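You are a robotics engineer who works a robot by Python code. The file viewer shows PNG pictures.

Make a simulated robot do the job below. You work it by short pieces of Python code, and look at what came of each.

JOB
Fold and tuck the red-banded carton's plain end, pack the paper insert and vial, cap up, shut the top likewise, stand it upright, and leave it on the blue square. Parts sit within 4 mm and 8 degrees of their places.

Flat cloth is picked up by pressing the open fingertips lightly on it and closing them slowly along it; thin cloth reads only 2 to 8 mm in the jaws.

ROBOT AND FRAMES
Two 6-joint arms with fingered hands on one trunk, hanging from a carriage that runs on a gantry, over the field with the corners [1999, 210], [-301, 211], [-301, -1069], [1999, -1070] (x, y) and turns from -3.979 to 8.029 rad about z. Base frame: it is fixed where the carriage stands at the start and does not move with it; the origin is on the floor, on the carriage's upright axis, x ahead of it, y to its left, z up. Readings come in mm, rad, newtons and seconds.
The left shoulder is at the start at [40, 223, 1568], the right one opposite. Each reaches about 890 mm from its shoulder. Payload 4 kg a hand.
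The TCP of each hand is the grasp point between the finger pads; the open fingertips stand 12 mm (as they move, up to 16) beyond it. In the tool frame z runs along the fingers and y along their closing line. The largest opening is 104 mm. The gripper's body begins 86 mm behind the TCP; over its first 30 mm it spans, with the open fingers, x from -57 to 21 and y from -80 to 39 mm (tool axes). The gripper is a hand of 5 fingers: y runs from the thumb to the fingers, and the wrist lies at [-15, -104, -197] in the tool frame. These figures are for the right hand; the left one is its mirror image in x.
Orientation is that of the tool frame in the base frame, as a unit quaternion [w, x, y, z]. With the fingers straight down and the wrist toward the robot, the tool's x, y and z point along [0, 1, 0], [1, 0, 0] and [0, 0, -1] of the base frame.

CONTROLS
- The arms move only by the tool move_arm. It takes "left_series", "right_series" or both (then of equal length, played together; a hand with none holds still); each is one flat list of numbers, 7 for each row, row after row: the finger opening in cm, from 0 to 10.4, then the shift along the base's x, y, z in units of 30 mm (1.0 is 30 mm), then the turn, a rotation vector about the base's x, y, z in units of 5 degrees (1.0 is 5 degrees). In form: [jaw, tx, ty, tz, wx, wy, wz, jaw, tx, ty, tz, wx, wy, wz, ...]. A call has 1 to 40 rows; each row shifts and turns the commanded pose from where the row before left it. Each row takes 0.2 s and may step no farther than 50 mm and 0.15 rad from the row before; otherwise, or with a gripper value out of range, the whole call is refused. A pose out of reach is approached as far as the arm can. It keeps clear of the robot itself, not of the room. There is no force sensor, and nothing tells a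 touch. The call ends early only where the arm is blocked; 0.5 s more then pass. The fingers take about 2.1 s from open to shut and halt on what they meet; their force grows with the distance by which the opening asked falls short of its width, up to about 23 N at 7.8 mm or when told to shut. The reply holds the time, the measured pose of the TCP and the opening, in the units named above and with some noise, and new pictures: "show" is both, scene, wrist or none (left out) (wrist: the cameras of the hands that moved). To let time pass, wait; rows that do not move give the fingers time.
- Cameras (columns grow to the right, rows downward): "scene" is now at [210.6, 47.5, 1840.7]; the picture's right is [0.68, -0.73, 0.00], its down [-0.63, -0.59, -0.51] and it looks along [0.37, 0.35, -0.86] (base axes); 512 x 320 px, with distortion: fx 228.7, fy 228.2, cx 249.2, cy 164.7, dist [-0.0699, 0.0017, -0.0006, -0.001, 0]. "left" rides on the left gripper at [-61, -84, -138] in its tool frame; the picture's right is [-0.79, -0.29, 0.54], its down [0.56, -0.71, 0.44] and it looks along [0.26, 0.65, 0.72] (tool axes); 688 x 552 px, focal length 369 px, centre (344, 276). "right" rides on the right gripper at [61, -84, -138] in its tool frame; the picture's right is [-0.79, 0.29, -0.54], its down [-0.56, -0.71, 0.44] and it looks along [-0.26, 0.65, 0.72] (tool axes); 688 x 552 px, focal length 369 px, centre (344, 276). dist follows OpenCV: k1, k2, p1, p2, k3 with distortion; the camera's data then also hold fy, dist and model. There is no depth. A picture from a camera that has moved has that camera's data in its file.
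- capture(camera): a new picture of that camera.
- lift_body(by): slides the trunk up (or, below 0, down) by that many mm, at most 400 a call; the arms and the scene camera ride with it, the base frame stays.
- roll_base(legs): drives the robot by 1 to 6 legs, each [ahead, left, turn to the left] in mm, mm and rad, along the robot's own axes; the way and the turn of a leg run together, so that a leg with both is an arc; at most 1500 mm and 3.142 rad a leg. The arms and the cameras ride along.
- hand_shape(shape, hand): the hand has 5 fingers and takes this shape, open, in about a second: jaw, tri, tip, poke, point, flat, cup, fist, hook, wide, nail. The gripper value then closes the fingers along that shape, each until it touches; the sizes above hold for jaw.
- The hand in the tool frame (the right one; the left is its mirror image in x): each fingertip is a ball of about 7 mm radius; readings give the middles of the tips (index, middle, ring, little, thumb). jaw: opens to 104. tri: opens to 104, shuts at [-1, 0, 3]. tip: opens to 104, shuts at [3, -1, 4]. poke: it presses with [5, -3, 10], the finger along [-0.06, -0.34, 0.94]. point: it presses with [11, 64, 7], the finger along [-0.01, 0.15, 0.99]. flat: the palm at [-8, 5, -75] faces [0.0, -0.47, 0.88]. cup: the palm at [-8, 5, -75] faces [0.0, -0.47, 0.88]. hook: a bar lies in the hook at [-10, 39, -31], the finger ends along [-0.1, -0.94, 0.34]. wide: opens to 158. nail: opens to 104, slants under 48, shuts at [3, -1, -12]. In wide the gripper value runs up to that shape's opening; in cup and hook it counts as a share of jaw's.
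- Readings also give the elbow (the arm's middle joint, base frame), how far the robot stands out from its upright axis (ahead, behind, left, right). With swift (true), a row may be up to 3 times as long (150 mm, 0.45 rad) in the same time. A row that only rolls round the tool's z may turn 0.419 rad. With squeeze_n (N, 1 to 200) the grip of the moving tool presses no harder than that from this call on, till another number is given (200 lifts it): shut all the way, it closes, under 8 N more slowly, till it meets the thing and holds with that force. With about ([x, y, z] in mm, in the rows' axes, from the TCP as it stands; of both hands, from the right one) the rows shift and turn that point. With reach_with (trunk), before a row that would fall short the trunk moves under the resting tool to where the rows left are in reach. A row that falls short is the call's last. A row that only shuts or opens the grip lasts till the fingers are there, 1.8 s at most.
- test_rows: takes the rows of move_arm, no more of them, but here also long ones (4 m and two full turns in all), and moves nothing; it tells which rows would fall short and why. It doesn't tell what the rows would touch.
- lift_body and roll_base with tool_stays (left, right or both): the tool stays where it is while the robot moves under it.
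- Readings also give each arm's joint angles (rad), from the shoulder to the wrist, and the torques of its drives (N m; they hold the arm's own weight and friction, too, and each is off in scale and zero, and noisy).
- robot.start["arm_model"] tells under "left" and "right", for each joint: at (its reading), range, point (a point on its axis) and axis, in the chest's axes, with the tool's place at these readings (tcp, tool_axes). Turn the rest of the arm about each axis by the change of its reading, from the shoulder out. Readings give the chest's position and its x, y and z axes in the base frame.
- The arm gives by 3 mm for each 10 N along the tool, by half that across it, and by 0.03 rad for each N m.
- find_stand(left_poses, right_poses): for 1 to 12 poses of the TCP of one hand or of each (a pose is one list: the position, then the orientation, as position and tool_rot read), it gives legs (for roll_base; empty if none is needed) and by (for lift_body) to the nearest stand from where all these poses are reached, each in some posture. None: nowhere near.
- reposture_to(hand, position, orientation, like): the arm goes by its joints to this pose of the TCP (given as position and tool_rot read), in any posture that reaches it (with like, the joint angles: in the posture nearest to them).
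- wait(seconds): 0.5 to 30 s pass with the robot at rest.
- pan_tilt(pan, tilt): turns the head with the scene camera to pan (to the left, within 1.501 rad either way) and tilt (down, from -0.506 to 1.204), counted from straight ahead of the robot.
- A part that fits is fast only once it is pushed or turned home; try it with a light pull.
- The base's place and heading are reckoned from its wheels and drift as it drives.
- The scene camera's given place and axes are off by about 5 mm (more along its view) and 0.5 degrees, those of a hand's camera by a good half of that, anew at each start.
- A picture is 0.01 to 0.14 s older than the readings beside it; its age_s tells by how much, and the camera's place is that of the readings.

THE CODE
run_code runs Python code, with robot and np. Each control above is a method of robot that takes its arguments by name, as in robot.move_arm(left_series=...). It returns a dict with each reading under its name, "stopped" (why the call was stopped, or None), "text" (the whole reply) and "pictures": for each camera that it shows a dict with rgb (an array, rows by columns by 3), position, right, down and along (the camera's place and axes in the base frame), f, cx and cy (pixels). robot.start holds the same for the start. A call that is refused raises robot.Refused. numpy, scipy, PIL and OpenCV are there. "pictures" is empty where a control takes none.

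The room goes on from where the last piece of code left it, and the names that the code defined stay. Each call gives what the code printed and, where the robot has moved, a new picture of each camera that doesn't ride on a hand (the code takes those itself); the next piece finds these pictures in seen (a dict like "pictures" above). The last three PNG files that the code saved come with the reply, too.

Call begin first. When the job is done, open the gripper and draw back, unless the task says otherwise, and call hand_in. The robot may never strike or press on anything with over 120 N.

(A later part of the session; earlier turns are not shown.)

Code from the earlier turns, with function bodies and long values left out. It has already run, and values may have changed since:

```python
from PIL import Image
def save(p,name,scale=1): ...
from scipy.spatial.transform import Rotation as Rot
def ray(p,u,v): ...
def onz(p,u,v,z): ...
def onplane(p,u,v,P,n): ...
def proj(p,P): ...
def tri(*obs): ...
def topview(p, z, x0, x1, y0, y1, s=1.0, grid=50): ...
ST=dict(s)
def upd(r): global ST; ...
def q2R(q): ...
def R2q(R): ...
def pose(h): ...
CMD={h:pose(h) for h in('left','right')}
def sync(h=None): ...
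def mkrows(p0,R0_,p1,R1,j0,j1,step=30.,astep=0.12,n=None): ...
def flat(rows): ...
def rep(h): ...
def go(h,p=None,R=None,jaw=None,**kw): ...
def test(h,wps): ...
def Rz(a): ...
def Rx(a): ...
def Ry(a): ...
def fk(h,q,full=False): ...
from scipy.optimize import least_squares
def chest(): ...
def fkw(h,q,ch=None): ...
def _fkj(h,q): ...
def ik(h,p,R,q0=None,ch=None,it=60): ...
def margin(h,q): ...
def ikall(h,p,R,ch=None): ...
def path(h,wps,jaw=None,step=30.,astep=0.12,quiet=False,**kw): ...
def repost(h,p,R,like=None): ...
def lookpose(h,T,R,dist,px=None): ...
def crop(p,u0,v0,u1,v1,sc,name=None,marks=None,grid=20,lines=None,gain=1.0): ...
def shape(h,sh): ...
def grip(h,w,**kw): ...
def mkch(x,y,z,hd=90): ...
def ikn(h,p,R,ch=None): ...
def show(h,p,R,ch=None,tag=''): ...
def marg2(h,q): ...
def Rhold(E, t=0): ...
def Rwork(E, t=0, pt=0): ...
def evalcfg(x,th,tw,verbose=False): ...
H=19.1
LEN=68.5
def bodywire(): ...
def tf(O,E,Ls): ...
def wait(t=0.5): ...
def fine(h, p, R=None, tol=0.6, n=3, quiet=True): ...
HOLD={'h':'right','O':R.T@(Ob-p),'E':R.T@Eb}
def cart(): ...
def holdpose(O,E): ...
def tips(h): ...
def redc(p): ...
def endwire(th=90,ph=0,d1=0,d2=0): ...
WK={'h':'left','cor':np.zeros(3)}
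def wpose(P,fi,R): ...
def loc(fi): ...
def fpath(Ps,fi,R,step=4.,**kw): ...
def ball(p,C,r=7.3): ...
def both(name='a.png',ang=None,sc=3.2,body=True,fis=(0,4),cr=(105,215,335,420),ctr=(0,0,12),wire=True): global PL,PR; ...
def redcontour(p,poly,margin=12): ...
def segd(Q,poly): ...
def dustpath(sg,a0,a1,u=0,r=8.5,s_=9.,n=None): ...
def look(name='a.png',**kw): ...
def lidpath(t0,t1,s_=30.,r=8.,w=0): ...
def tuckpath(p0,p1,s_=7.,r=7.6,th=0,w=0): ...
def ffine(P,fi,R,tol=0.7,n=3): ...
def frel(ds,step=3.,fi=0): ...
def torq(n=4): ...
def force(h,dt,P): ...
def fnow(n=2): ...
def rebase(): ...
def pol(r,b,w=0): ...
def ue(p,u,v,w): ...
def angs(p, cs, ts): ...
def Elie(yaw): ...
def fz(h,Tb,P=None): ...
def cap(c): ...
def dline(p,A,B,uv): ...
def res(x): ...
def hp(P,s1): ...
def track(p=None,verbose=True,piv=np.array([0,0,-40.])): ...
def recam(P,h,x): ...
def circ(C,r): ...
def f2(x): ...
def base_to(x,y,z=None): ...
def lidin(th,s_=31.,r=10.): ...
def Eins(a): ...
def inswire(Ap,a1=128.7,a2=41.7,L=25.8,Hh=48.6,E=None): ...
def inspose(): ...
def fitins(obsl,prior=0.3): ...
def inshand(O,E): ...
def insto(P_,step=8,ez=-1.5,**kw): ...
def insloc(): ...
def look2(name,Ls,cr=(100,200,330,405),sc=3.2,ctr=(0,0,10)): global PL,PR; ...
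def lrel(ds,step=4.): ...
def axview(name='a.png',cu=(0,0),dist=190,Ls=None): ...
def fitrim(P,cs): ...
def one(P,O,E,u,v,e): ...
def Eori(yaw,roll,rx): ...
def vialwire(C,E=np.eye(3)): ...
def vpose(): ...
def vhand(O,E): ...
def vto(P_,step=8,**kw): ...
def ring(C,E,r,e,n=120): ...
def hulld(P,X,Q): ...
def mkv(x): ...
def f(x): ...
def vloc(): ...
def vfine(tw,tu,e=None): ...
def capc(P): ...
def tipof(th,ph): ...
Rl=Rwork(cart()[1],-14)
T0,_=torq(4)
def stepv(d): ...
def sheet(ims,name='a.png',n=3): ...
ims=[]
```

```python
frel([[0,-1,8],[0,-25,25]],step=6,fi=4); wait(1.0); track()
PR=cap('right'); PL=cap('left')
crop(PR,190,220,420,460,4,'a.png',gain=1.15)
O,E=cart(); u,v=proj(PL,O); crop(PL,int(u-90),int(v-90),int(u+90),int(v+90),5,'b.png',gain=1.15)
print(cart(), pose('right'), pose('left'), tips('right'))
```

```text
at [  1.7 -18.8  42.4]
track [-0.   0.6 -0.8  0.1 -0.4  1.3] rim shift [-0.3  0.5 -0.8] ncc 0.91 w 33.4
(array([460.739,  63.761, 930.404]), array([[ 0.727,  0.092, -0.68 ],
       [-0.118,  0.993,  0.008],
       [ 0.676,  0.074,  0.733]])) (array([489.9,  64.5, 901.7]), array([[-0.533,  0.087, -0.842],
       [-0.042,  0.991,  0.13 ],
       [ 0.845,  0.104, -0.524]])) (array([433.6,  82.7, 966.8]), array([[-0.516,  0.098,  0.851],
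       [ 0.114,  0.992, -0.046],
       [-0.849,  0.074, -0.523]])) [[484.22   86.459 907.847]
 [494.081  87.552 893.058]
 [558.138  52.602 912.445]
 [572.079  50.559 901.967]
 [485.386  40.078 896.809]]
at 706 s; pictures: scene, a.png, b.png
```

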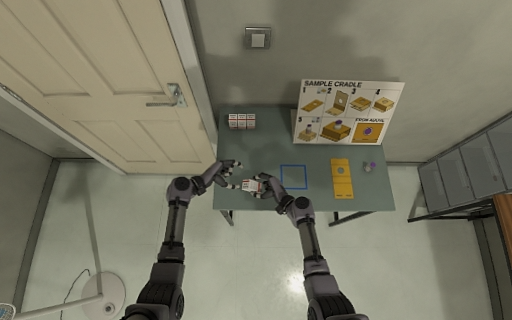

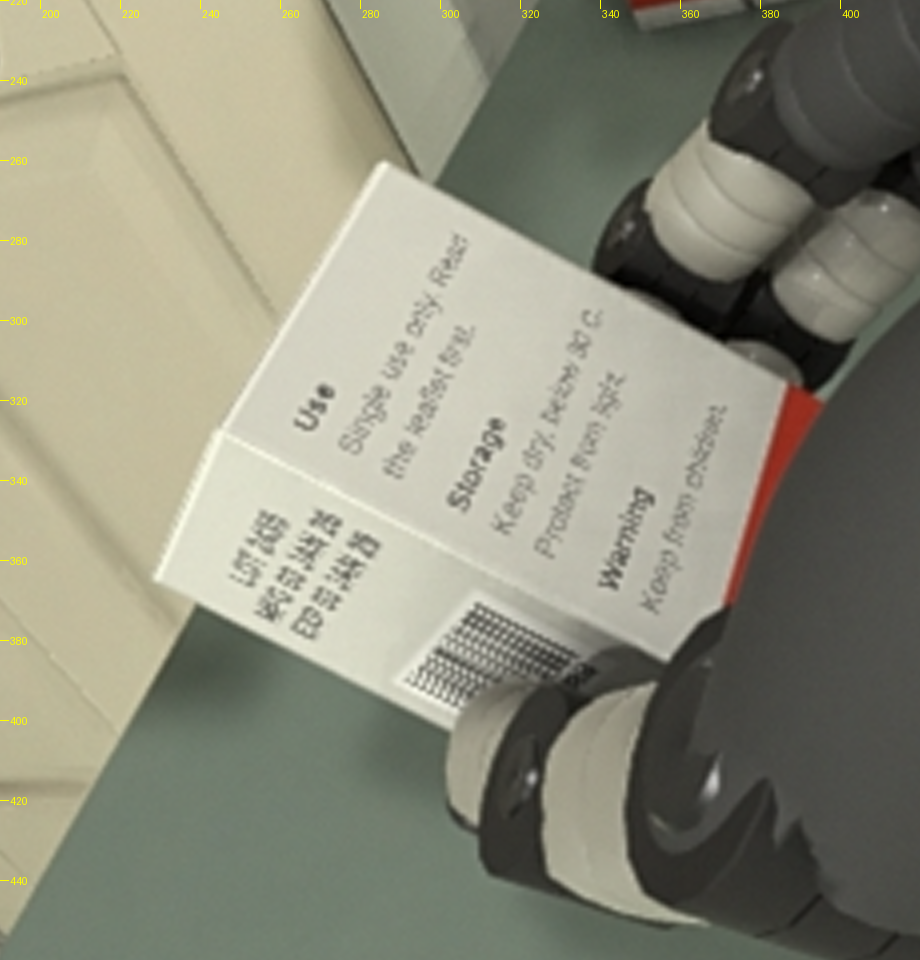

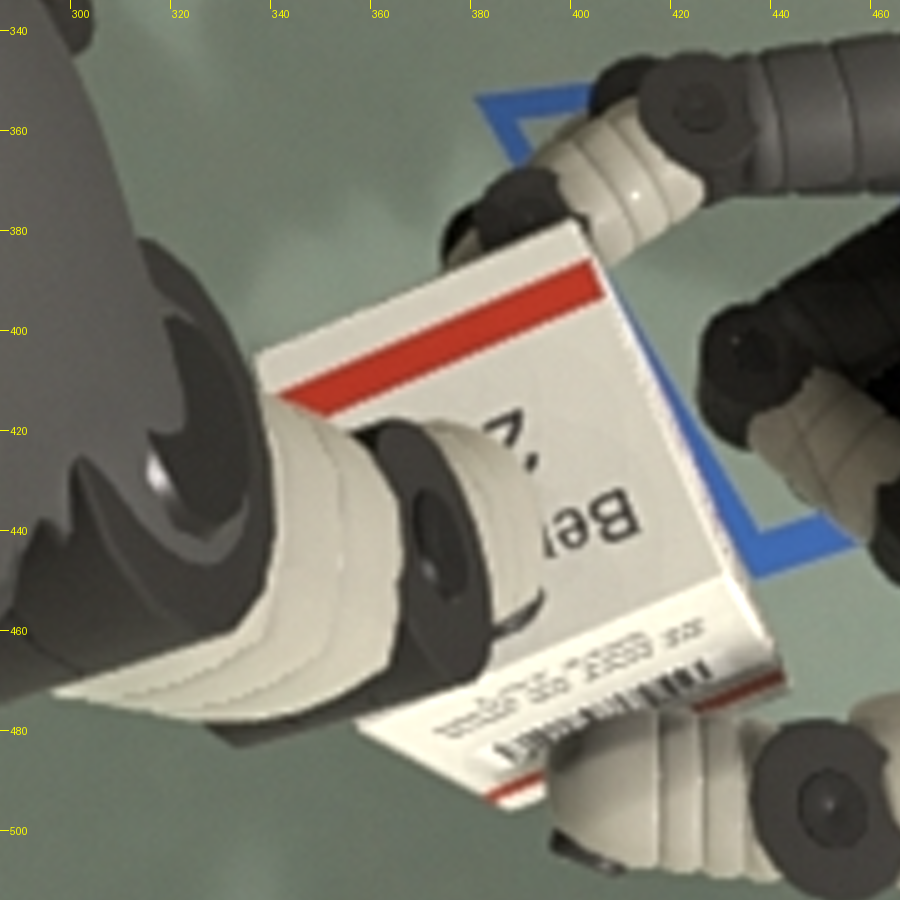

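```python
O,E=cart(); Rl=Rwork(E,-12)
p1=O+E@np.array([-10,0,50.]); print(test('left',[(p1,Rl),(O+E@np.array([0,0,-9.]),Rl)]))
go('left',p1,Rl,quiet=True); shape('left','tri'); grip('left',6.0,squeeze_n=6); wait(1.0); track()
for i in range(5): print(i,loc(i).round(1), np.round(ST['left_fingertips'][i],1))
O,E=cart(); print([ (E.T@(t-O)).round(1) for t in tips('right')])
```

```text
every row is in reach
left fingertips at the last pose, as now bent (base frame): [[479.0, 97.0, 932.0], [423.0, 62.0, 944.0], [407.0, 61.0, 935.0], [392.0, 60.0, 926.0], [466.0, 25.0, 921.0]]
tri 95.4 [[-11.4, 57.3, 1.9], [10.3, 52.5, 5.4], [25.6, -7.4, -54.7], [42.5, -9.5, -61.6], [-0.1, -57.9, 1.6]]
track [-0.3  0.4 -1.1  1.  -0.3  0.3] rim shift [-0.5 -0.3 -1.2] ncc 0.90 w 32.5
0 [-0.8 37.7 48.9] [-9.4 37.   3.9]
1 [-20.3  38.6  44.9] [10.4 38.4  3.8]
2 [-46.4  -6.6  99.9] [ 25.6  -7.4 -54.7]
3 [-64.3  -9.  103.2] [ 42.5  -9.5 -61.6]
4 [ -8.6 -36.9  50.4] [ -0.2 -37.5   2.1]
[array([ -0.7,  23.8, -32.9]), array([ -4. ,  23.9, -49.9]), array([ 60.4,  -2.8, -79.1]), array([ 63.7,  -4.6, -96.3]), array([ -1.8, -24.8, -41.8])]
at 710 s; pictures: scene
```

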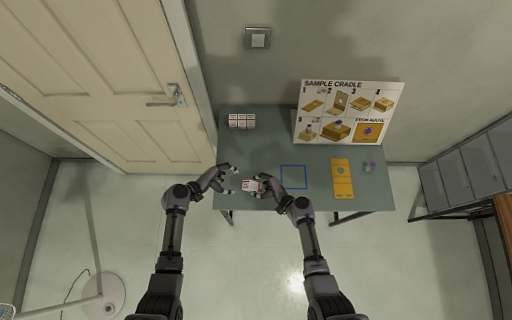

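```python
Eu=np.eye(3)
for bx,by in((850,-330),(880,-300),(820,-330),(900,-280)):
    for t in(-12,):
        ch=mkch(bx,by,1500,1.595)
        for z in (860,930): show('left',np.array([670,137,z]),Rwork(Eu,t),ch,tag=str((bx,by,z)))
Rl=Rwork(cart()[1],-12)
fpath([[0,-37.5,30],[0,-37.5,8]],4,Rl,step=8); wait(0.6); ffine([0,-37.5,6],4,Rl)
look('a.png',fis=(0,1,4),cr=(120,190,400,460),sc=2.6)
```

```text
(850, -330, 860) left [-1.15  0.35  0.    1.19 -1.59 -0.57  3.  ] err 154.9 m 0.00
(850, -330, 930) left [-1.15  0.43  0.    1.62 -1.31 -0.72  3.  ] err 233.5 m 0.00
(880, -300, 860) left [-1.15  0.29  0.    1.15 -1.71 -0.6   3.  ] err 179.9 m 0.00
(880, -300, 930) left [-1.15  0.33  0.    1.59 -1.45 -0.72  3.  ] err 246.5 m 0.00
(820, -330, 860) left [-1.15  0.35  0.    1.26 -1.46 -0.56  3.  ] err 111.2 m 0.00
(820, -330, 930) left [-1.15  0.44  0.    1.67 -1.23 -0.72  3.  ] err 215.6 m 0.00
(900, -280, 860) left [-1.15  0.25  0.    1.12 -1.79 -0.63  3.  ] err 196.9 m 0.00
(900, -280, 930) left [-1.15  0.27  0.    1.56 -1.54 -0.73  3.  ] err 254.7 m 0.00
finger 4 at [  0.8 -37.9   7.9] asked [  0.  -37.5   8. ] t 711.4
fine [  0.3 -37.8   7. ]
track [ 0.2  0.3 -1.1  0.7  0.1  2.2] rim shift [ 0.2 -0.2 -1.1] ncc 0.87 w 34.1
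index [ 9.5 36.4  7.2] thumb [ -1.9 -37.8   6.9]
at 716 s; pictures: scene, a.png
```

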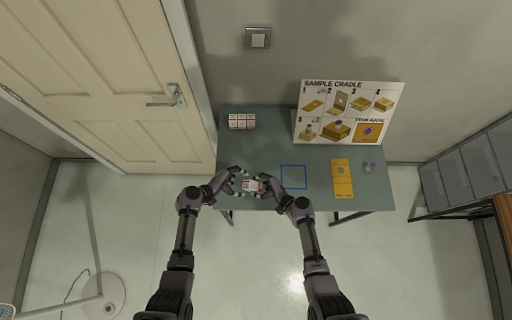

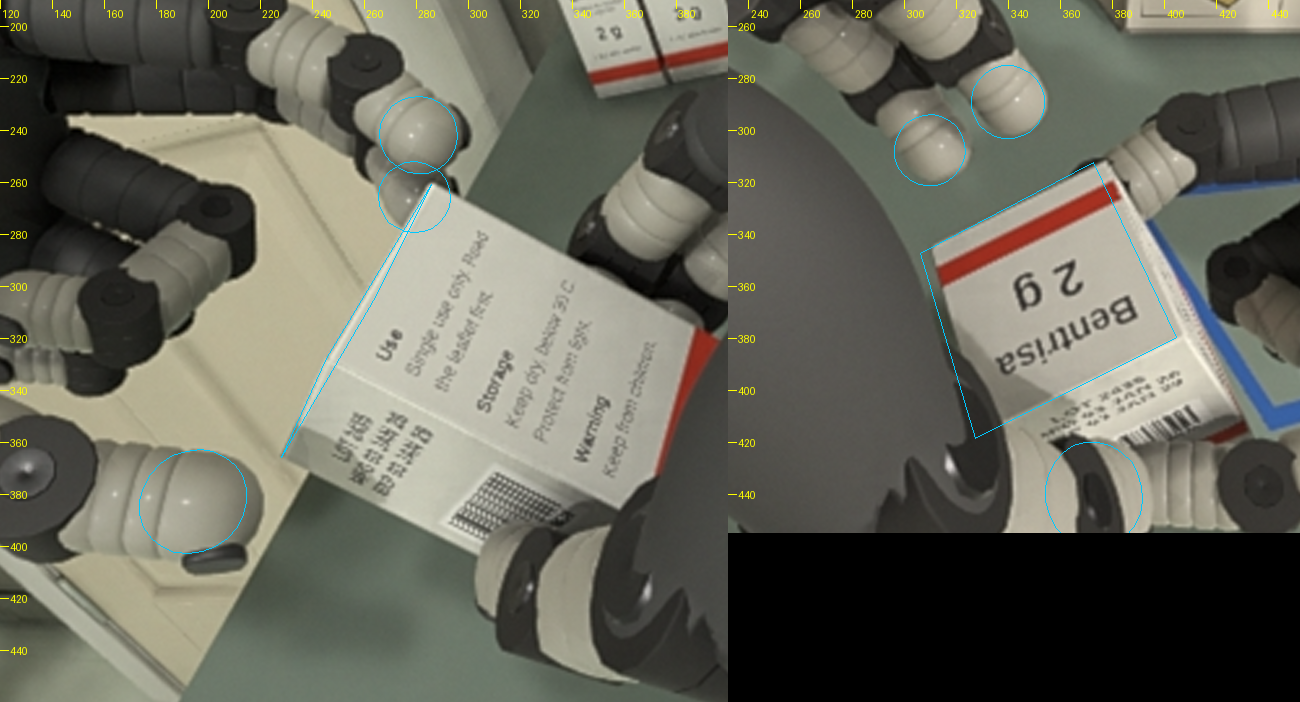

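```python
print(ST['left_joints'] if 'left_joints' in ST else [k for k in ST])
show('left',*pose('left'))
Rq=Rwork(np.eye(3),-12)
for z in (860,930): print(robot.find_stand(left_poses=[[670,137,z]+list(np.roll(Rot.from_matrix(Rq).as_quat(),1))])['text'])
```

```text
['stopped', 'text', 'clock', 'left_position', 'left_tool_rot', 'left_gripper_width', 'left_shape', 'left_fingertips', 'left_joint angles', 'left_joint torques', 'left_elbow', 'right_position', 'right_tool_rot', 'right_gripper_width', 'right_shape', 'right_fingertips', 'right_joint angles', 'right_joint torques', 'right_elbow', 'trunk travel left (down, up)', 'robot x, y, heading', 'stands out', 'chest position', 'chest axes', 'head pan, tilt', 'pictures', 'arm_model', 'right hand out of reach, approached as far as the arm can', "right joints allow a turn about the tool's z of", "left joints allow a turn about the tool's z of", 'left hand out of reach, approached as far as the arm can']
 left [ 0.04 -0.08  0.    1.35  1.1  -0.88 -0.36] err 0.0 m 0.32
legs: [[0.0, 0.0, -0.524]]
by: -200.0
legs: [[0.0, 0.0, -0.524]]
by: -100.0
at 716 s; pictures: scene
```

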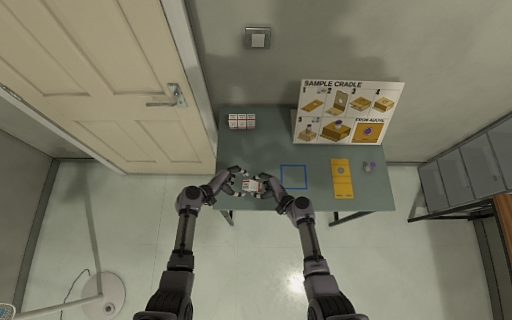

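```python
for bx,by in((800,-400),(850,-400),(850,-330),(900,-400),(900,-340)):
    ch=mkch(bx,by,1512,91.4)
    for z in (857,930): show('left',np.array([670,137,z]),Rq,ch,tag=str((bx,by,z)))
fpath([[-0.5,-37.2,-10]],4,Rl,step=5); wait(0.6); ffine([-0.5,-37.2,-10],4,Rl)
look('a.png',fis=(0,1,4),cr=(150,190,430,460),sc=2.6); print(loc(1))
```

```text
(800, -400, 857) left [ 0.27 -0.2   0.    0.94 -0.01 -0.55  0.04] err 0.0 m 0.20
(800, -400, 930) left [ 0.18 -0.24  0.    1.29 -0.05 -0.83  0.03] err 0.0 m 0.16
(850, -400, 857) left [ 0.26 -0.11  0.    0.98  0.14 -0.6  -0.05] err 0.0 m 0.29
(850, -400, 930) left [ 0.18 -0.13  0.    1.33  0.08 -0.86 -0.01] err 0.0 m 0.27
(850, -330, 857) left [ 0.03 -0.12  0.    1.28  0.13 -0.67 -0.07] err 0.1 m 0.28
(850, -330, 930) left [-0.03 -0.15  0.    1.58  0.08 -0.91 -0.04] err 0.1 m 0.25
(900, -400, 857) left [ 0.27 -0.01  0.    0.99  0.29 -0.63 -0.13] err 0.0 m 0.39
(900, -400, 930) left [ 0.18 -0.02  0.    1.34  0.21 -0.88 -0.04] err 0.0 m 0.38
(900, -340, 857) left [ 0.06 -0.01  0.    1.25  0.27 -0.68 -0.11] err 0.1 m 0.39
(900, -340, 930) left [ 0.   -0.02  0.    1.56  0.21 -0.92 -0.03] err 0.0 m 0.38
finger 4 at [  1.6 -37.2  -8.4] asked [ -0.5 -37.2 -10. ] t 716.7
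fine [ -1.2 -36.3 -10.1]
track [-0.2  0.1 -0.9  0.1 -0.3  1.4] rim shift [-0.4  0.  -0.9] ncc 0.80 w 32.4
index [10.3 37.8 -9.7] thumb [ -0.1 -36.5 -10.8]
[ -9.04   39.584 -13.645]
at 721 s; pictures: scene, a.png
```

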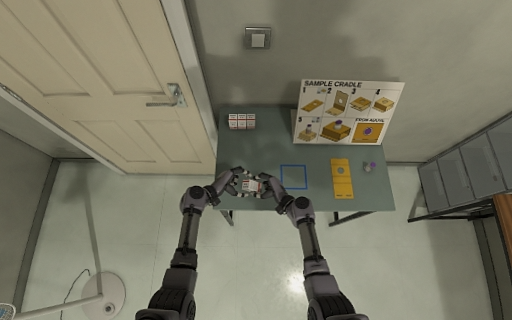

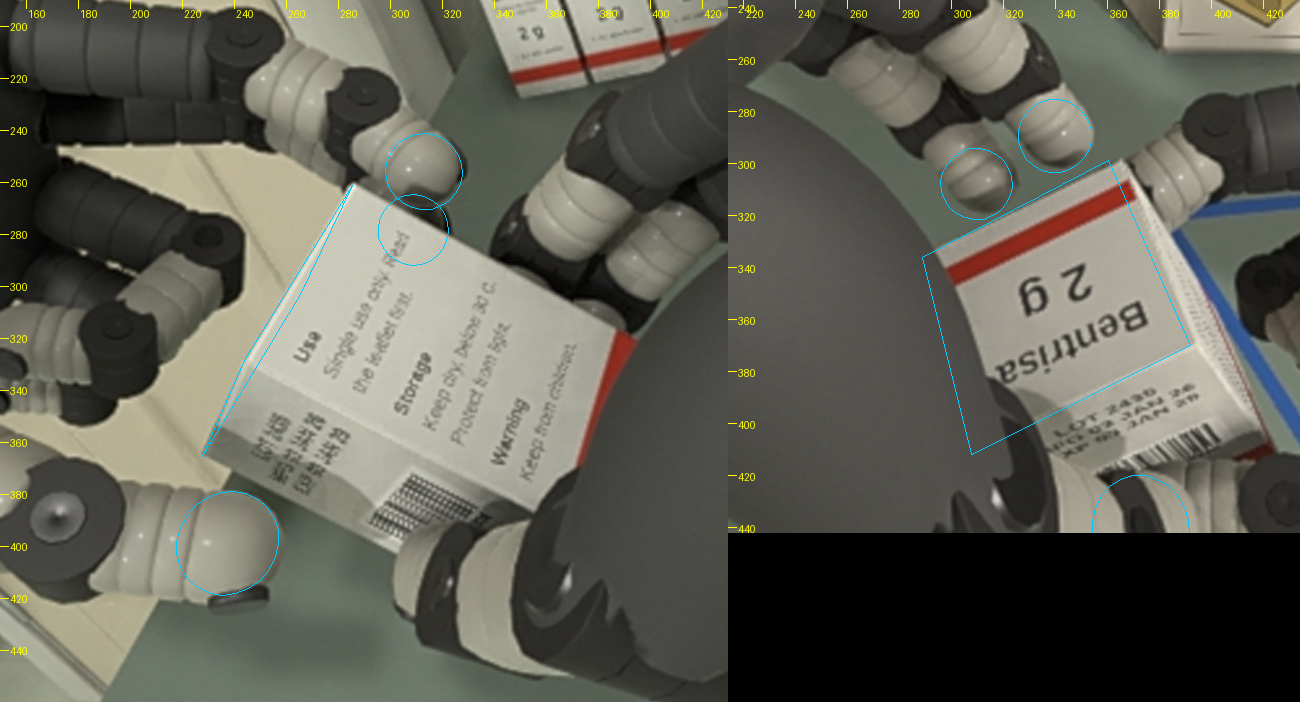

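```python
frel([[1.0,-1.0,-1.0]],step=2,fi=4); wait(0.5)
grip('left',2.5,squeeze_n=6); wait(1.5)
look('a.png',fis=(0,1,4),cr=(150,190,430,460),sc=2.6); print(loc(1), ST['left_gripper_width'], ST['right_gripper_width'], np.round(ST['left_fingertips'],1))
```

```text
at [  1.  -39.4 -10.2]
track [-0.1  0.3 -1.7 -0.  -2.2  1. ] rim shift [-1.7  0.3 -1.7] ncc 0.70 w 32.4
index [11.  21.3 -9.1] thumb [  2.4 -26.1 -10.3]
[ -7.371  21.034 -12.609] 32.9 32.4 [[ -8.6  23.3   3.8]
 [ 10.1  22.8   4.1]
 [ 26.8  -5.2 -65.2]
 [ 42.9  -7.8 -70.4]
 [ -0.4 -24.2   2.9]]
at 726 s; pictures: scene, a.png
```

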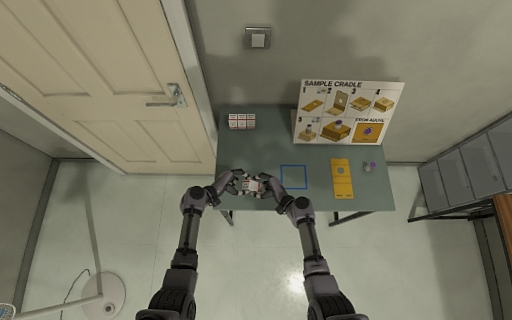

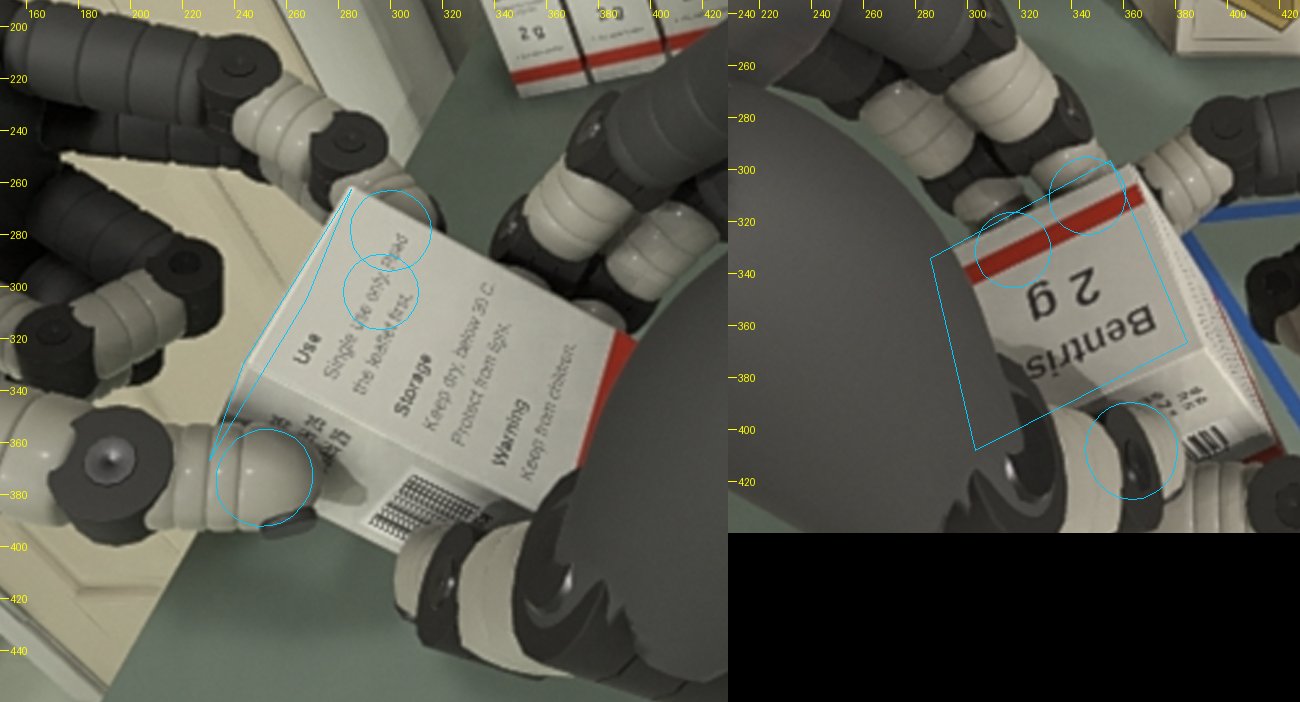

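```python
O,E=cart(); pl,Rlm=pose('left'); HL={'O':Rlm.T@(O+E@[2,0,0]-pl),'E':Rlm.T@E}
PL0=cap('left')
grip('right',6.5); wait(1.0)
PL1=cap('left'); print(ST['left_gripper_width'],ST['right_gripper_width'])
pr,Rr=CMD['right']
print(test('right',[(pr-Rr[:,2]*70,Rr)]))
a=crop(PL0,260,260,460,460,3.5); b=crop(PL1,260,260,460,460,3.5); sheet([a,b],n=2)
```

```text
32.9 65.1
every row is in reach
right fingertips at the last pose, as now bent (base frame): [[544.0, 94.0, 948.0], [555.0, 96.0, 932.0], [609.0, 42.0, 945.0], [623.0, 40.0, 935.0], [543.0, 15.0, 933.0]]
at 729 s; pictures: scene, a.png
```

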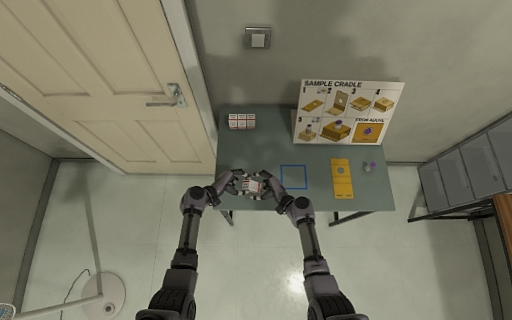

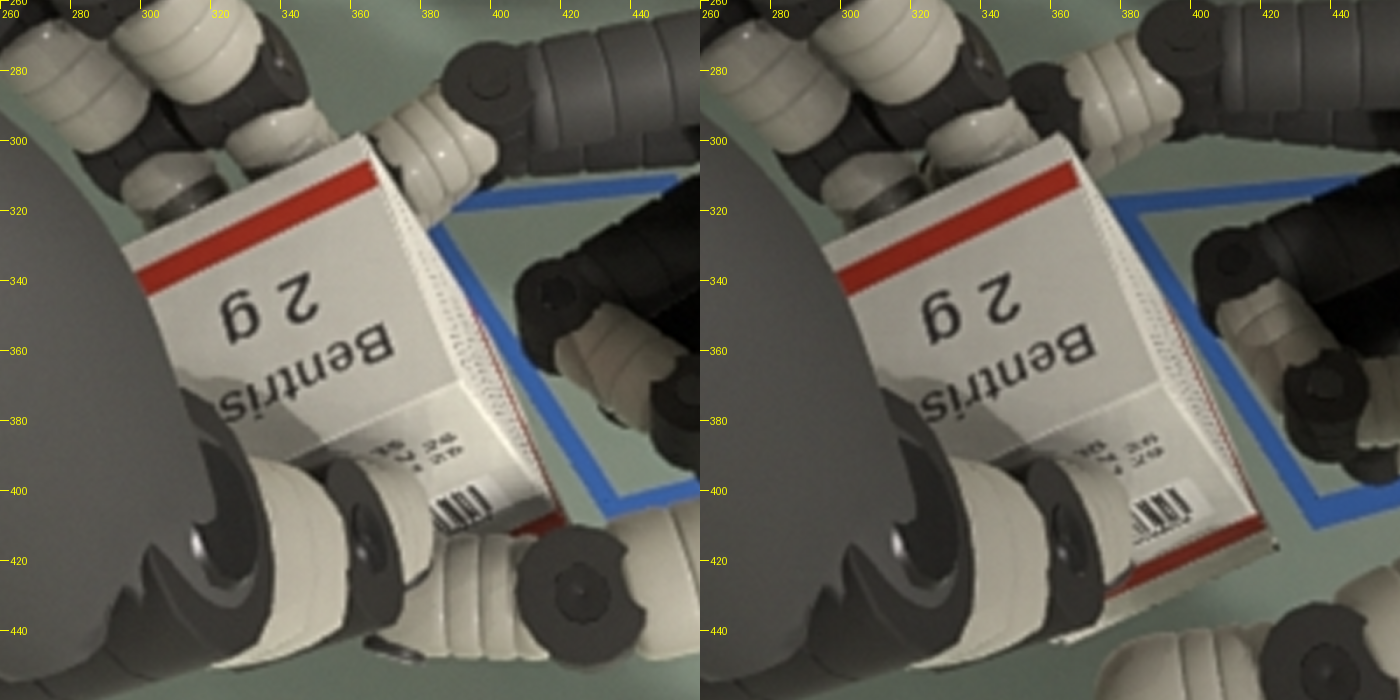

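```python
go('right',pr-Rr[:,2]*40,Rr,step=8,quiet=True)
go('right',pr-Rr[:,2]*70+np.array([30,0,0]),Rr,step=15,quiet=True); wait(0.6)
HOLDR=dict(HOLD); HOLD['h']='left'; HOLD['O']=HL['O']; HOLD['E']=HL['E']
PR=cap('right'); O,E=cart(); u,v=proj(PR,O-E[:,2]*34)
crop(PR,int(u-90),int(v-80),int(u+90),int(v+80),5,'a.png',lines=tf(O,E,bodywire()))
Image.fromarray(np.asarray(PR['rgb'])).save('b.png'); print(pose('right'),ST['left_gripper_width'])
```

```text
(array([578.5,  55. , 937.1]), array([[-0.531,  0.088, -0.843],
       [-0.042,  0.991,  0.13 ],
       [ 0.846,  0.104, -0.522]])) 33.4
at 732 s; pictures: scene, a.png, b.png
```

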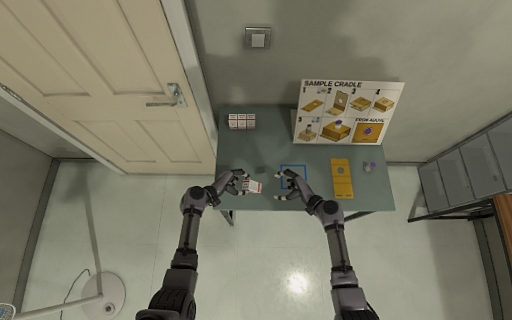

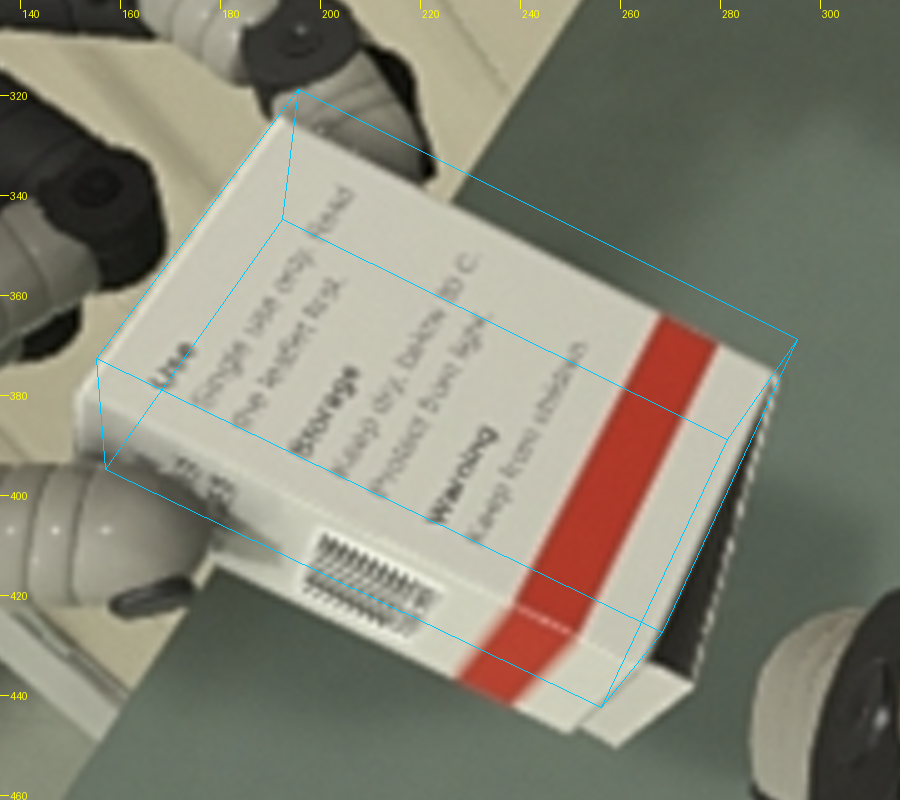

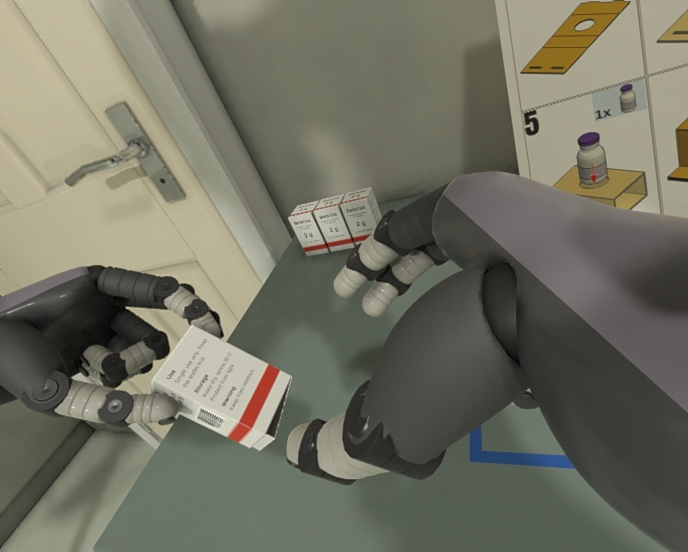

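```python
PRa=PR; wait(2.0); PRb=cap('right')
a=crop(PRa,235,365,305,455,9,grid=10,gain=1.2); b=crop(PRb,235,365,305,455,9,grid=10,gain=1.2); sheet([a,b],n=2)
print(cart())
```

```text
(array([461.617,  63.3  , 930.205]), array([[ 0.704,  0.097, -0.704],
       [-0.122,  0.992,  0.014],
       [ 0.7  ,  0.076,  0.71 ]]))
at 734 s; pictures: scene, a.png
```

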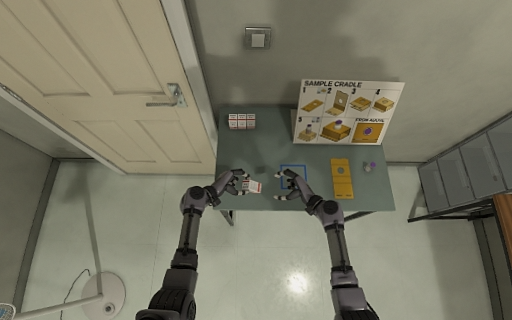

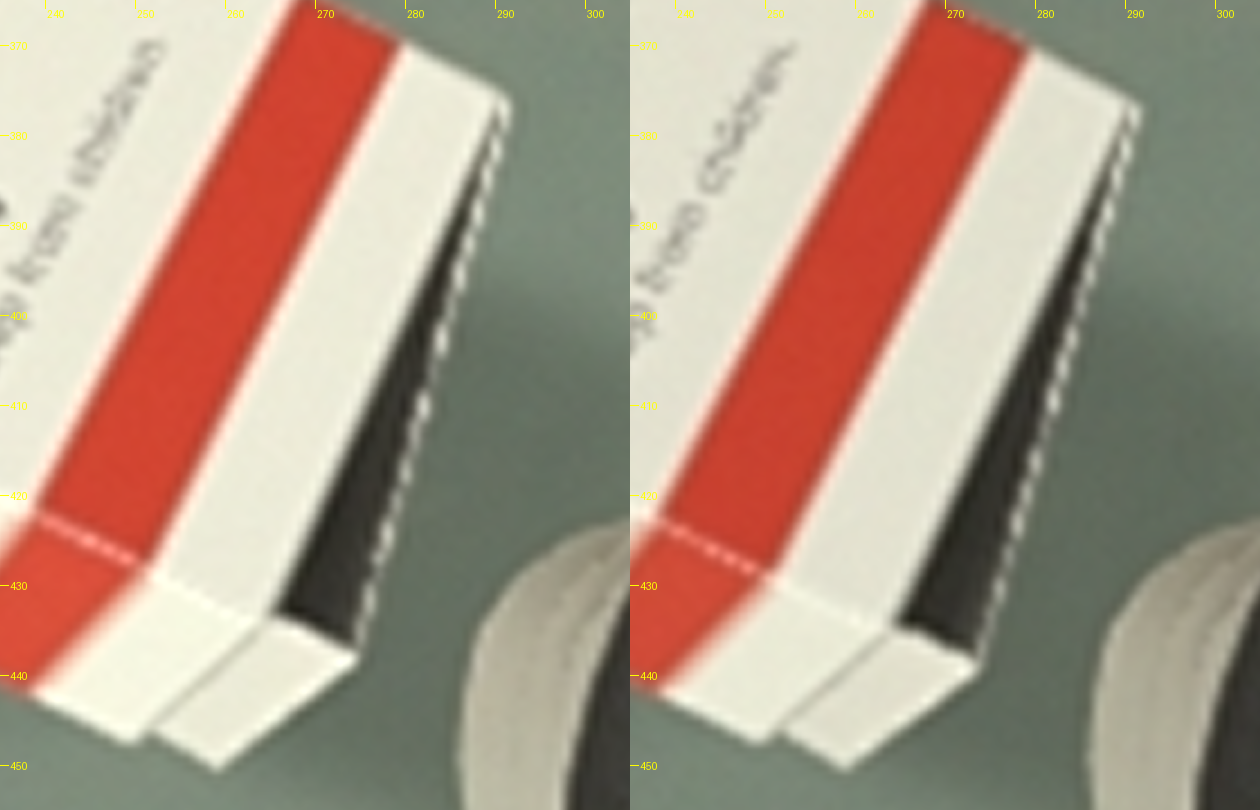

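```python
def fitcart(obs,wt=(4.,3.)):
    O0,E0_=cart()
    def mk(x): return O0+E0_@x[:3],E0_@Rot.from_rotvec(np.radians(x[3:])).as_matrix()
    def f(x):
        O,E=mk(x); r=[proj(p,O+E@np.array(P,float))-np.array(uv) for p,P,uv in obs]
        return np.r_[np.concatenate(r),x[:3]/wt[0],x[3:]/wt[1]]
    o=least_squares(f,np.zeros(6)); print('fit',o.x.round(1),'res',o.fun[:-6].round(1)); return mk(o.x)
O,E=fitcart([(PRa,[H,H,0],(192.3,324)),(PRa,[H,-H,0],(151.3,379)),(PRa,[H,H,-LEN],(290.3,375.3)),(PRa,[H,-H,-LEN],(265,433)),(PRa,[-H,-H,-LEN],(249.5,447.5))])
pl,Rlm=pose('left'); HOLD['O']=Rlm.T@(O-pl); HOLD['E']=Rlm.T@E
WK['h']='right'; WK['cor']=np.zeros(3)
print(loc(4),loc(0),loc(1))
for t in(-12,-30,30,12): print(t,(E.T@Rhold(E,t)[:,2]).round(2))
```

```text
fit [-2.2 -3.4  1.3  0.6  2.8  1.1] res [-0.6  0.2  0.4 -0.5  0.5 -0.3 -0.5  0.5  0.2 -0. ]
[ 89.907 -36.396 -74.463] [ 93.2    43.469 -63.333] [ 90.226  44.888 -83.091]
-12 [-0.98 -0.   -0.21]
-30 [-0.87 -0.   -0.5 ]
30 [-0.87 -0.    0.5 ]
12 [-0.98 -0.    0.21]
at 734 s; pictures: none, as the robot has not moved
```

```python
pl,Rlc=CMD['left']
print(test('left',[(pl+[0,0,40],Rlc)]))
O,E=cart(); Rr2=Rhold(E,28); print(Rr2.round(2))
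Ps=[[60,-20,-98],[3,-8,-96]]
print(test('right',[(wpose(P,4,Rr2)+[0,0,40],Rr2) for P in Ps+[[3,-8,-74]]]))
```

```text
every row is in reach
left fingertips at the last pose, as now bent (base frame): [[477.0, 84.0, 973.0], [467.0, 87.0, 958.0], [398.0, 63.0, 981.0], [384.0, 63.0, 972.0], [467.0, 38.0, 962.0]]
[[-0.24  0.07 -0.97]
 [-0.05  0.99  0.09]
 [ 0.97  0.07 -0.24]]
right hand would fall short: row 2 (row 2: the arm is stretched; short by 6.0 mm and 0.0 rad; another posture of the arm reaches the last pose; with reach_with the robot looks for a place from which the rows are in reach)
right fingertips at the last pose, as now bent (base frame): [[513.0, 131.0, 930.0], [517.0, 133.0, 912.0], [576.0, 82.0, 907.0], [585.0, 80.0, 893.0], [510.0, 52.0, 916.0]]
at 734 s; pictures: scene
```

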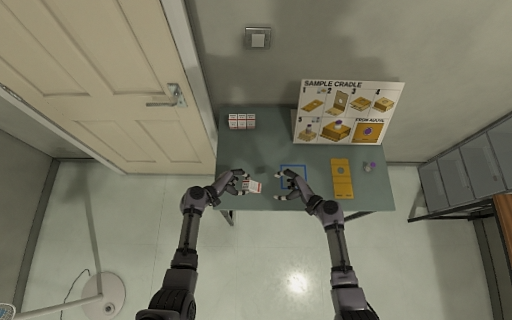

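```python
for dv in ([0,-20,70],[0,-30,80],[-15,-30,80]):
    dv=np.array(dv,float)
    print(dv,test('left',[(pl+dv,Rlc)])[:90]); print(test('right',[(wpose(P,4,Rr2)+dv,Rr2) for P in Ps+[[3,-8,-74]]])[:150])
    show('left',pl+dv,Rlc); show('right',wpose([3,-8,-76],4,Rr2)+dv,Rr2)
```

```text
[  0. -20.  70.] every row is in reach
left fingertips at the last pose, as now bent (base frame): [[477.0,
every row is in reach
right fingertips at the last pose, as now bent (base frame): [[513.0, 111.0, 960.0], [517.0, 113.0, 942.0], [576.0, 62.0, 937.0]
 left [-0.07 -0.15  0.    1.65  0.92 -0.98 -0.18] err 0.1 m 0.25
 right [ 0.08  0.01  0.    1.12  1.73 -0.81 -0.58] err 0.0 m 0.41
[  0. -30.  80.] every row is in reach
left fingertips at the last pose, as now bent (base frame): [[477.0,
every row is in reach
right fingertips at the last pose, as now bent (base frame): [[513.0, 101.0, 970.0], [517.0, 103.0, 952.0], [576.0, 52.0, 947.0]
 left [-0.11 -0.16  0.    1.71  0.89 -1.   -0.16] err 0.0 m 0.24
 right [ 0.02  0.    0.    1.23  1.68 -0.8  -0.51] err 0.0 m 0.40
[-15. -30.  80.] every row is in reach
left fingertips at the last pose, as now bent (base frame): [[462.0,
every row is in reach
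right fingertips at the last pose, as now bent (base frame): [[498.0, 101.0, 970.0], [502.0, 103.0, 952.0], [561.0, 52.0, 947.0]
 left [-0.11 -0.12  0.    1.72  0.93 -1.   -0.15] err 0.0 m 0.28
 right [ 0.02 -0.03  0.    1.22  1.65 -0.79 -0.51] err 0.0 m 0.37
at 734 s; pictures: scene
```

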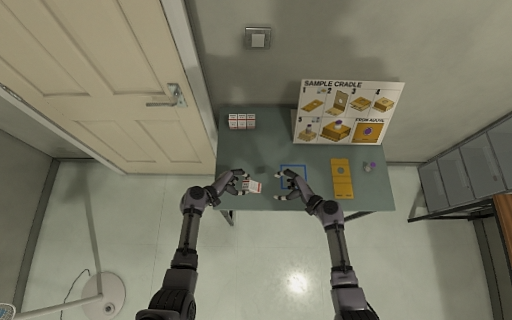

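```python
go('left',pl+[0,-20,62],Rlc,step=6,quiet=True); wait(0.6)
O,E=cart(); Rr2=Rhold(E,28)
print(test('right',[(wpose(P,4,Rr2),Rr2) for P in Ps+[[3,-8,-74]]])[:80])
fpath([Ps[0]],4,Rr2,step=12); wait(0.6); PR1=cap('right')
fpath([Ps[1]],4,Rr2,step=10); wait(0.6); PR=cap('right')
O,E=cart(); ims=[]
for P in (PR1,PR):
    u,v=proj(P,O-E[:,2]*45)
    ims.append(crop(P,int(u-110),int(v-100),int(u+110),int(v+100),3.5,lines=tf(O,E,bodywire())))
sheet(ims,n=2)
```

```text
every row is in reach
right fingertips at the last pose, as now bent (base frame
finger 4 at [ 59.  -20.3 -97.6] asked [ 60 -20 -98] t 738.0
finger 4 at [  2.4  -8.3 -96. ] asked [  3  -8 -96] t 740.2
at 741 s; pictures: scene, a.png
```

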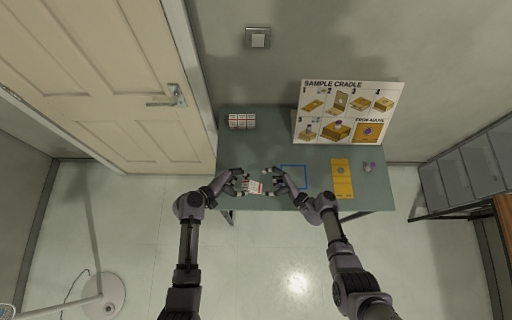

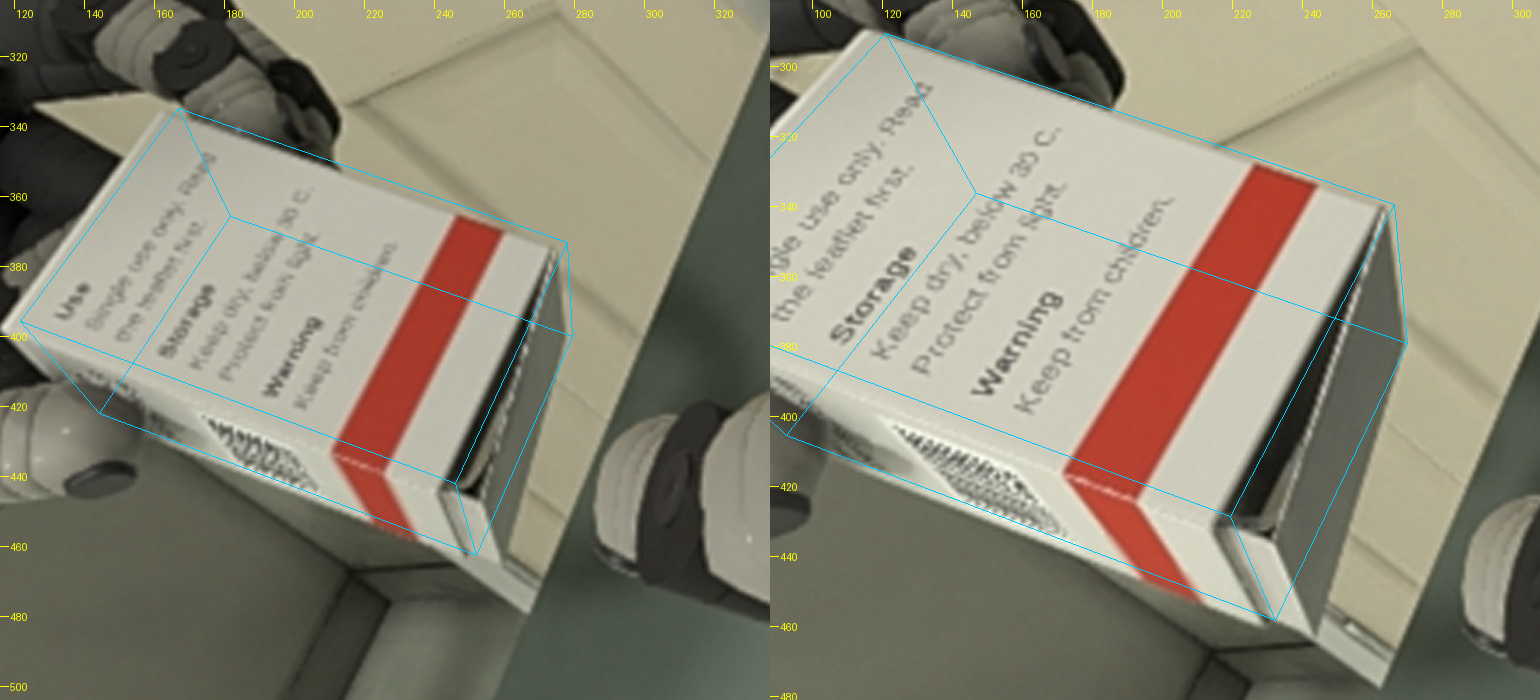

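```python
def fnow(n=2,fi=4):
    T,_=torq(n); E=cart()[1]; P=tips(WK['h'])[fi]
    a=E.T@force(WK['h'],T[WK['h']]-T0[WK['h']],P); b=-E.T@force(HOLD['h'],T[HOLD['h']]-T0[HOLD['h']],P)
    print('F work',a.round(1),'F hold',b.round(1)); return a,b
fpath([[3,-8,-84]],4,Rr2,step=4); wait(0.6); T0,_=torq(4)
ims=[]
def stepv(d):
    frel([d],step=3,fi=4); wait(0.5); a,b=fnow(); P=cap('right'); ims.append(crop(P,100,260,340,480,2.6,None,grid=20)); return b
for i in range(4):
    b=stepv([0,0,2.2])
    if np.linalg.norm(b)>1.5: break
sheet(ims,n=2)
```

```text
finger 4 at [  4.2  -8.2 -84.9] asked [  3  -8 -84] t 741.8
at [  3.5  -8.3 -80.7]
F work [ 0.3  0.  -0.1] F hold [-0.   0.1 -0.1]
at [  3.2  -7.4 -80.9]
F work [ 0.2 -0.3  0. ] F hold [ 0.   0.1 -0.2]
at [  3.2 -10.3 -77.7]
F work [-0.1 -0.2  0. ] F hold [-0.1 -0.   0.2]
at [  4.3  -9.5 -76.1]
F work [-0.4  0.   0.2] F hold [-0.  -0.1  0.4]
at 753 s; pictures: scene, a.png
```

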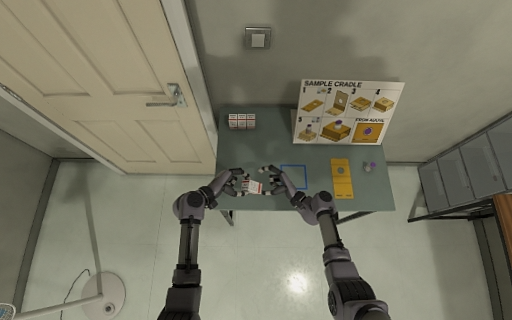

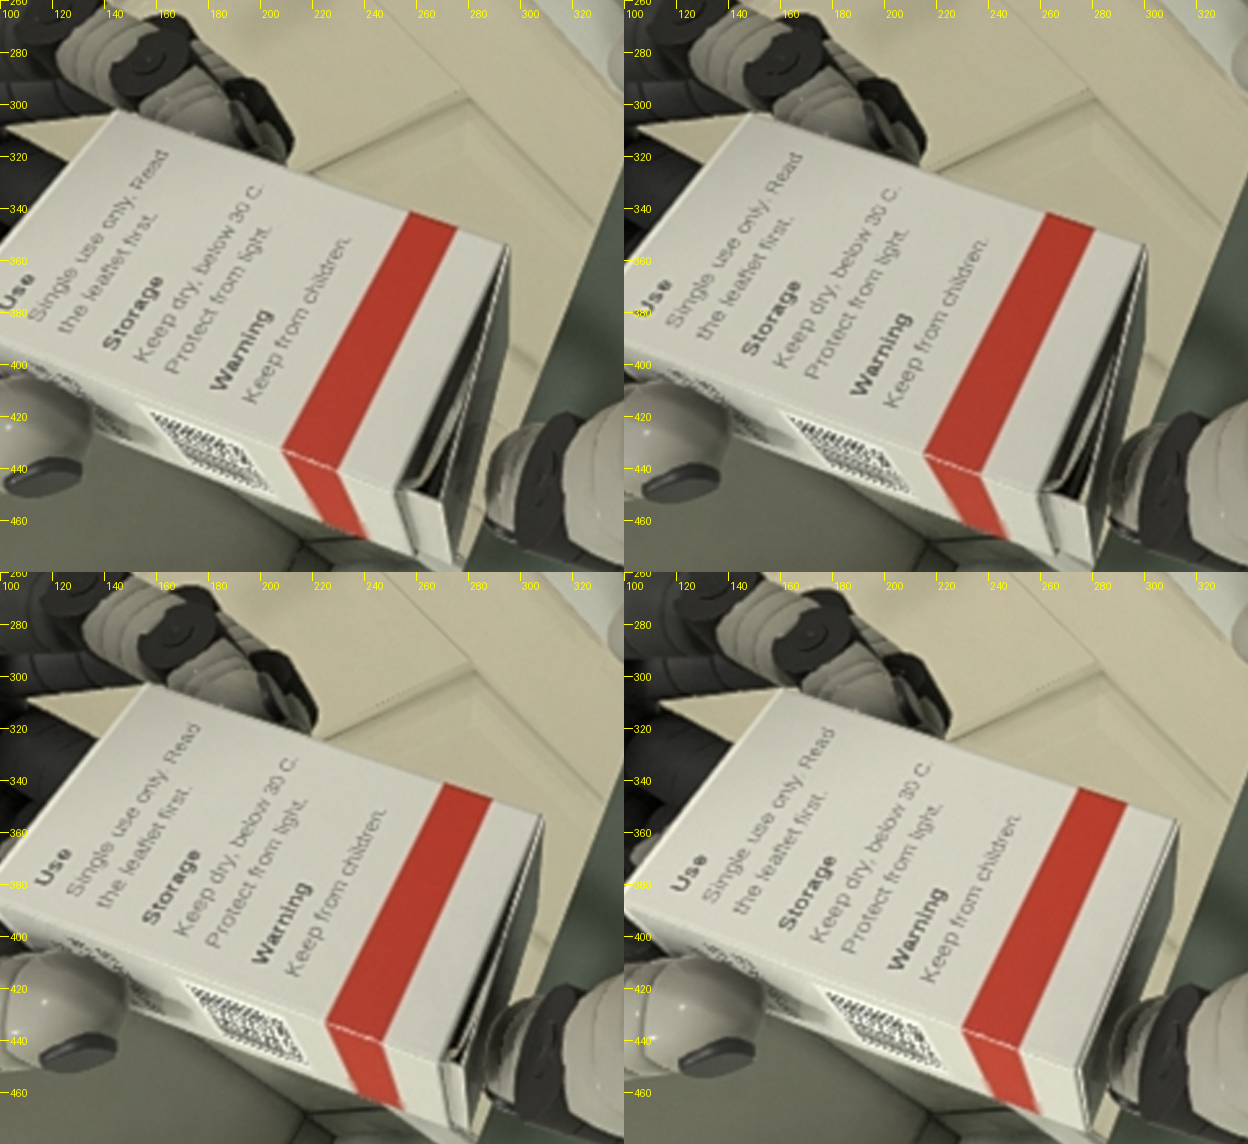

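```python
ims=[]
for i in range(3):
    b=stepv([0,0,1.2])
    if np.linalg.norm(b)>1.8: break
ims=ims[-1:]
frel([[0,0,-3],[0,0,-7]],step=2,fi=4); wait(0.5); P=cap('right'); ims.append(crop(P,100,260,340,480,2.6,None,grid=20))
wait(4); P=cap('right'); ims.append(crop(P,100,260,340,480,2.6,None,grid=20))
PL=cap('left'); ims.append(crop(PL,240,260,480,480,2.6,None,grid=20))
sheet(ims,n=2)
```

```text
at [  3.4  -9.7 -73.8]
F work [-0.5  0.2  0.7] F hold [-0.   0.   0.8]
at [  4.6  -6.8 -74.3]
F work [-0.3  0.2  1.4] F hold [0.1 0.4 0.7]
at [  4.4  -9.2 -72.4]
F work [0.3 0.3 2.5] F hold [0.2 0.6 1.6]
at [  3.   -7.4 -81.1]
at 765 s; pictures: scene, a.png
```

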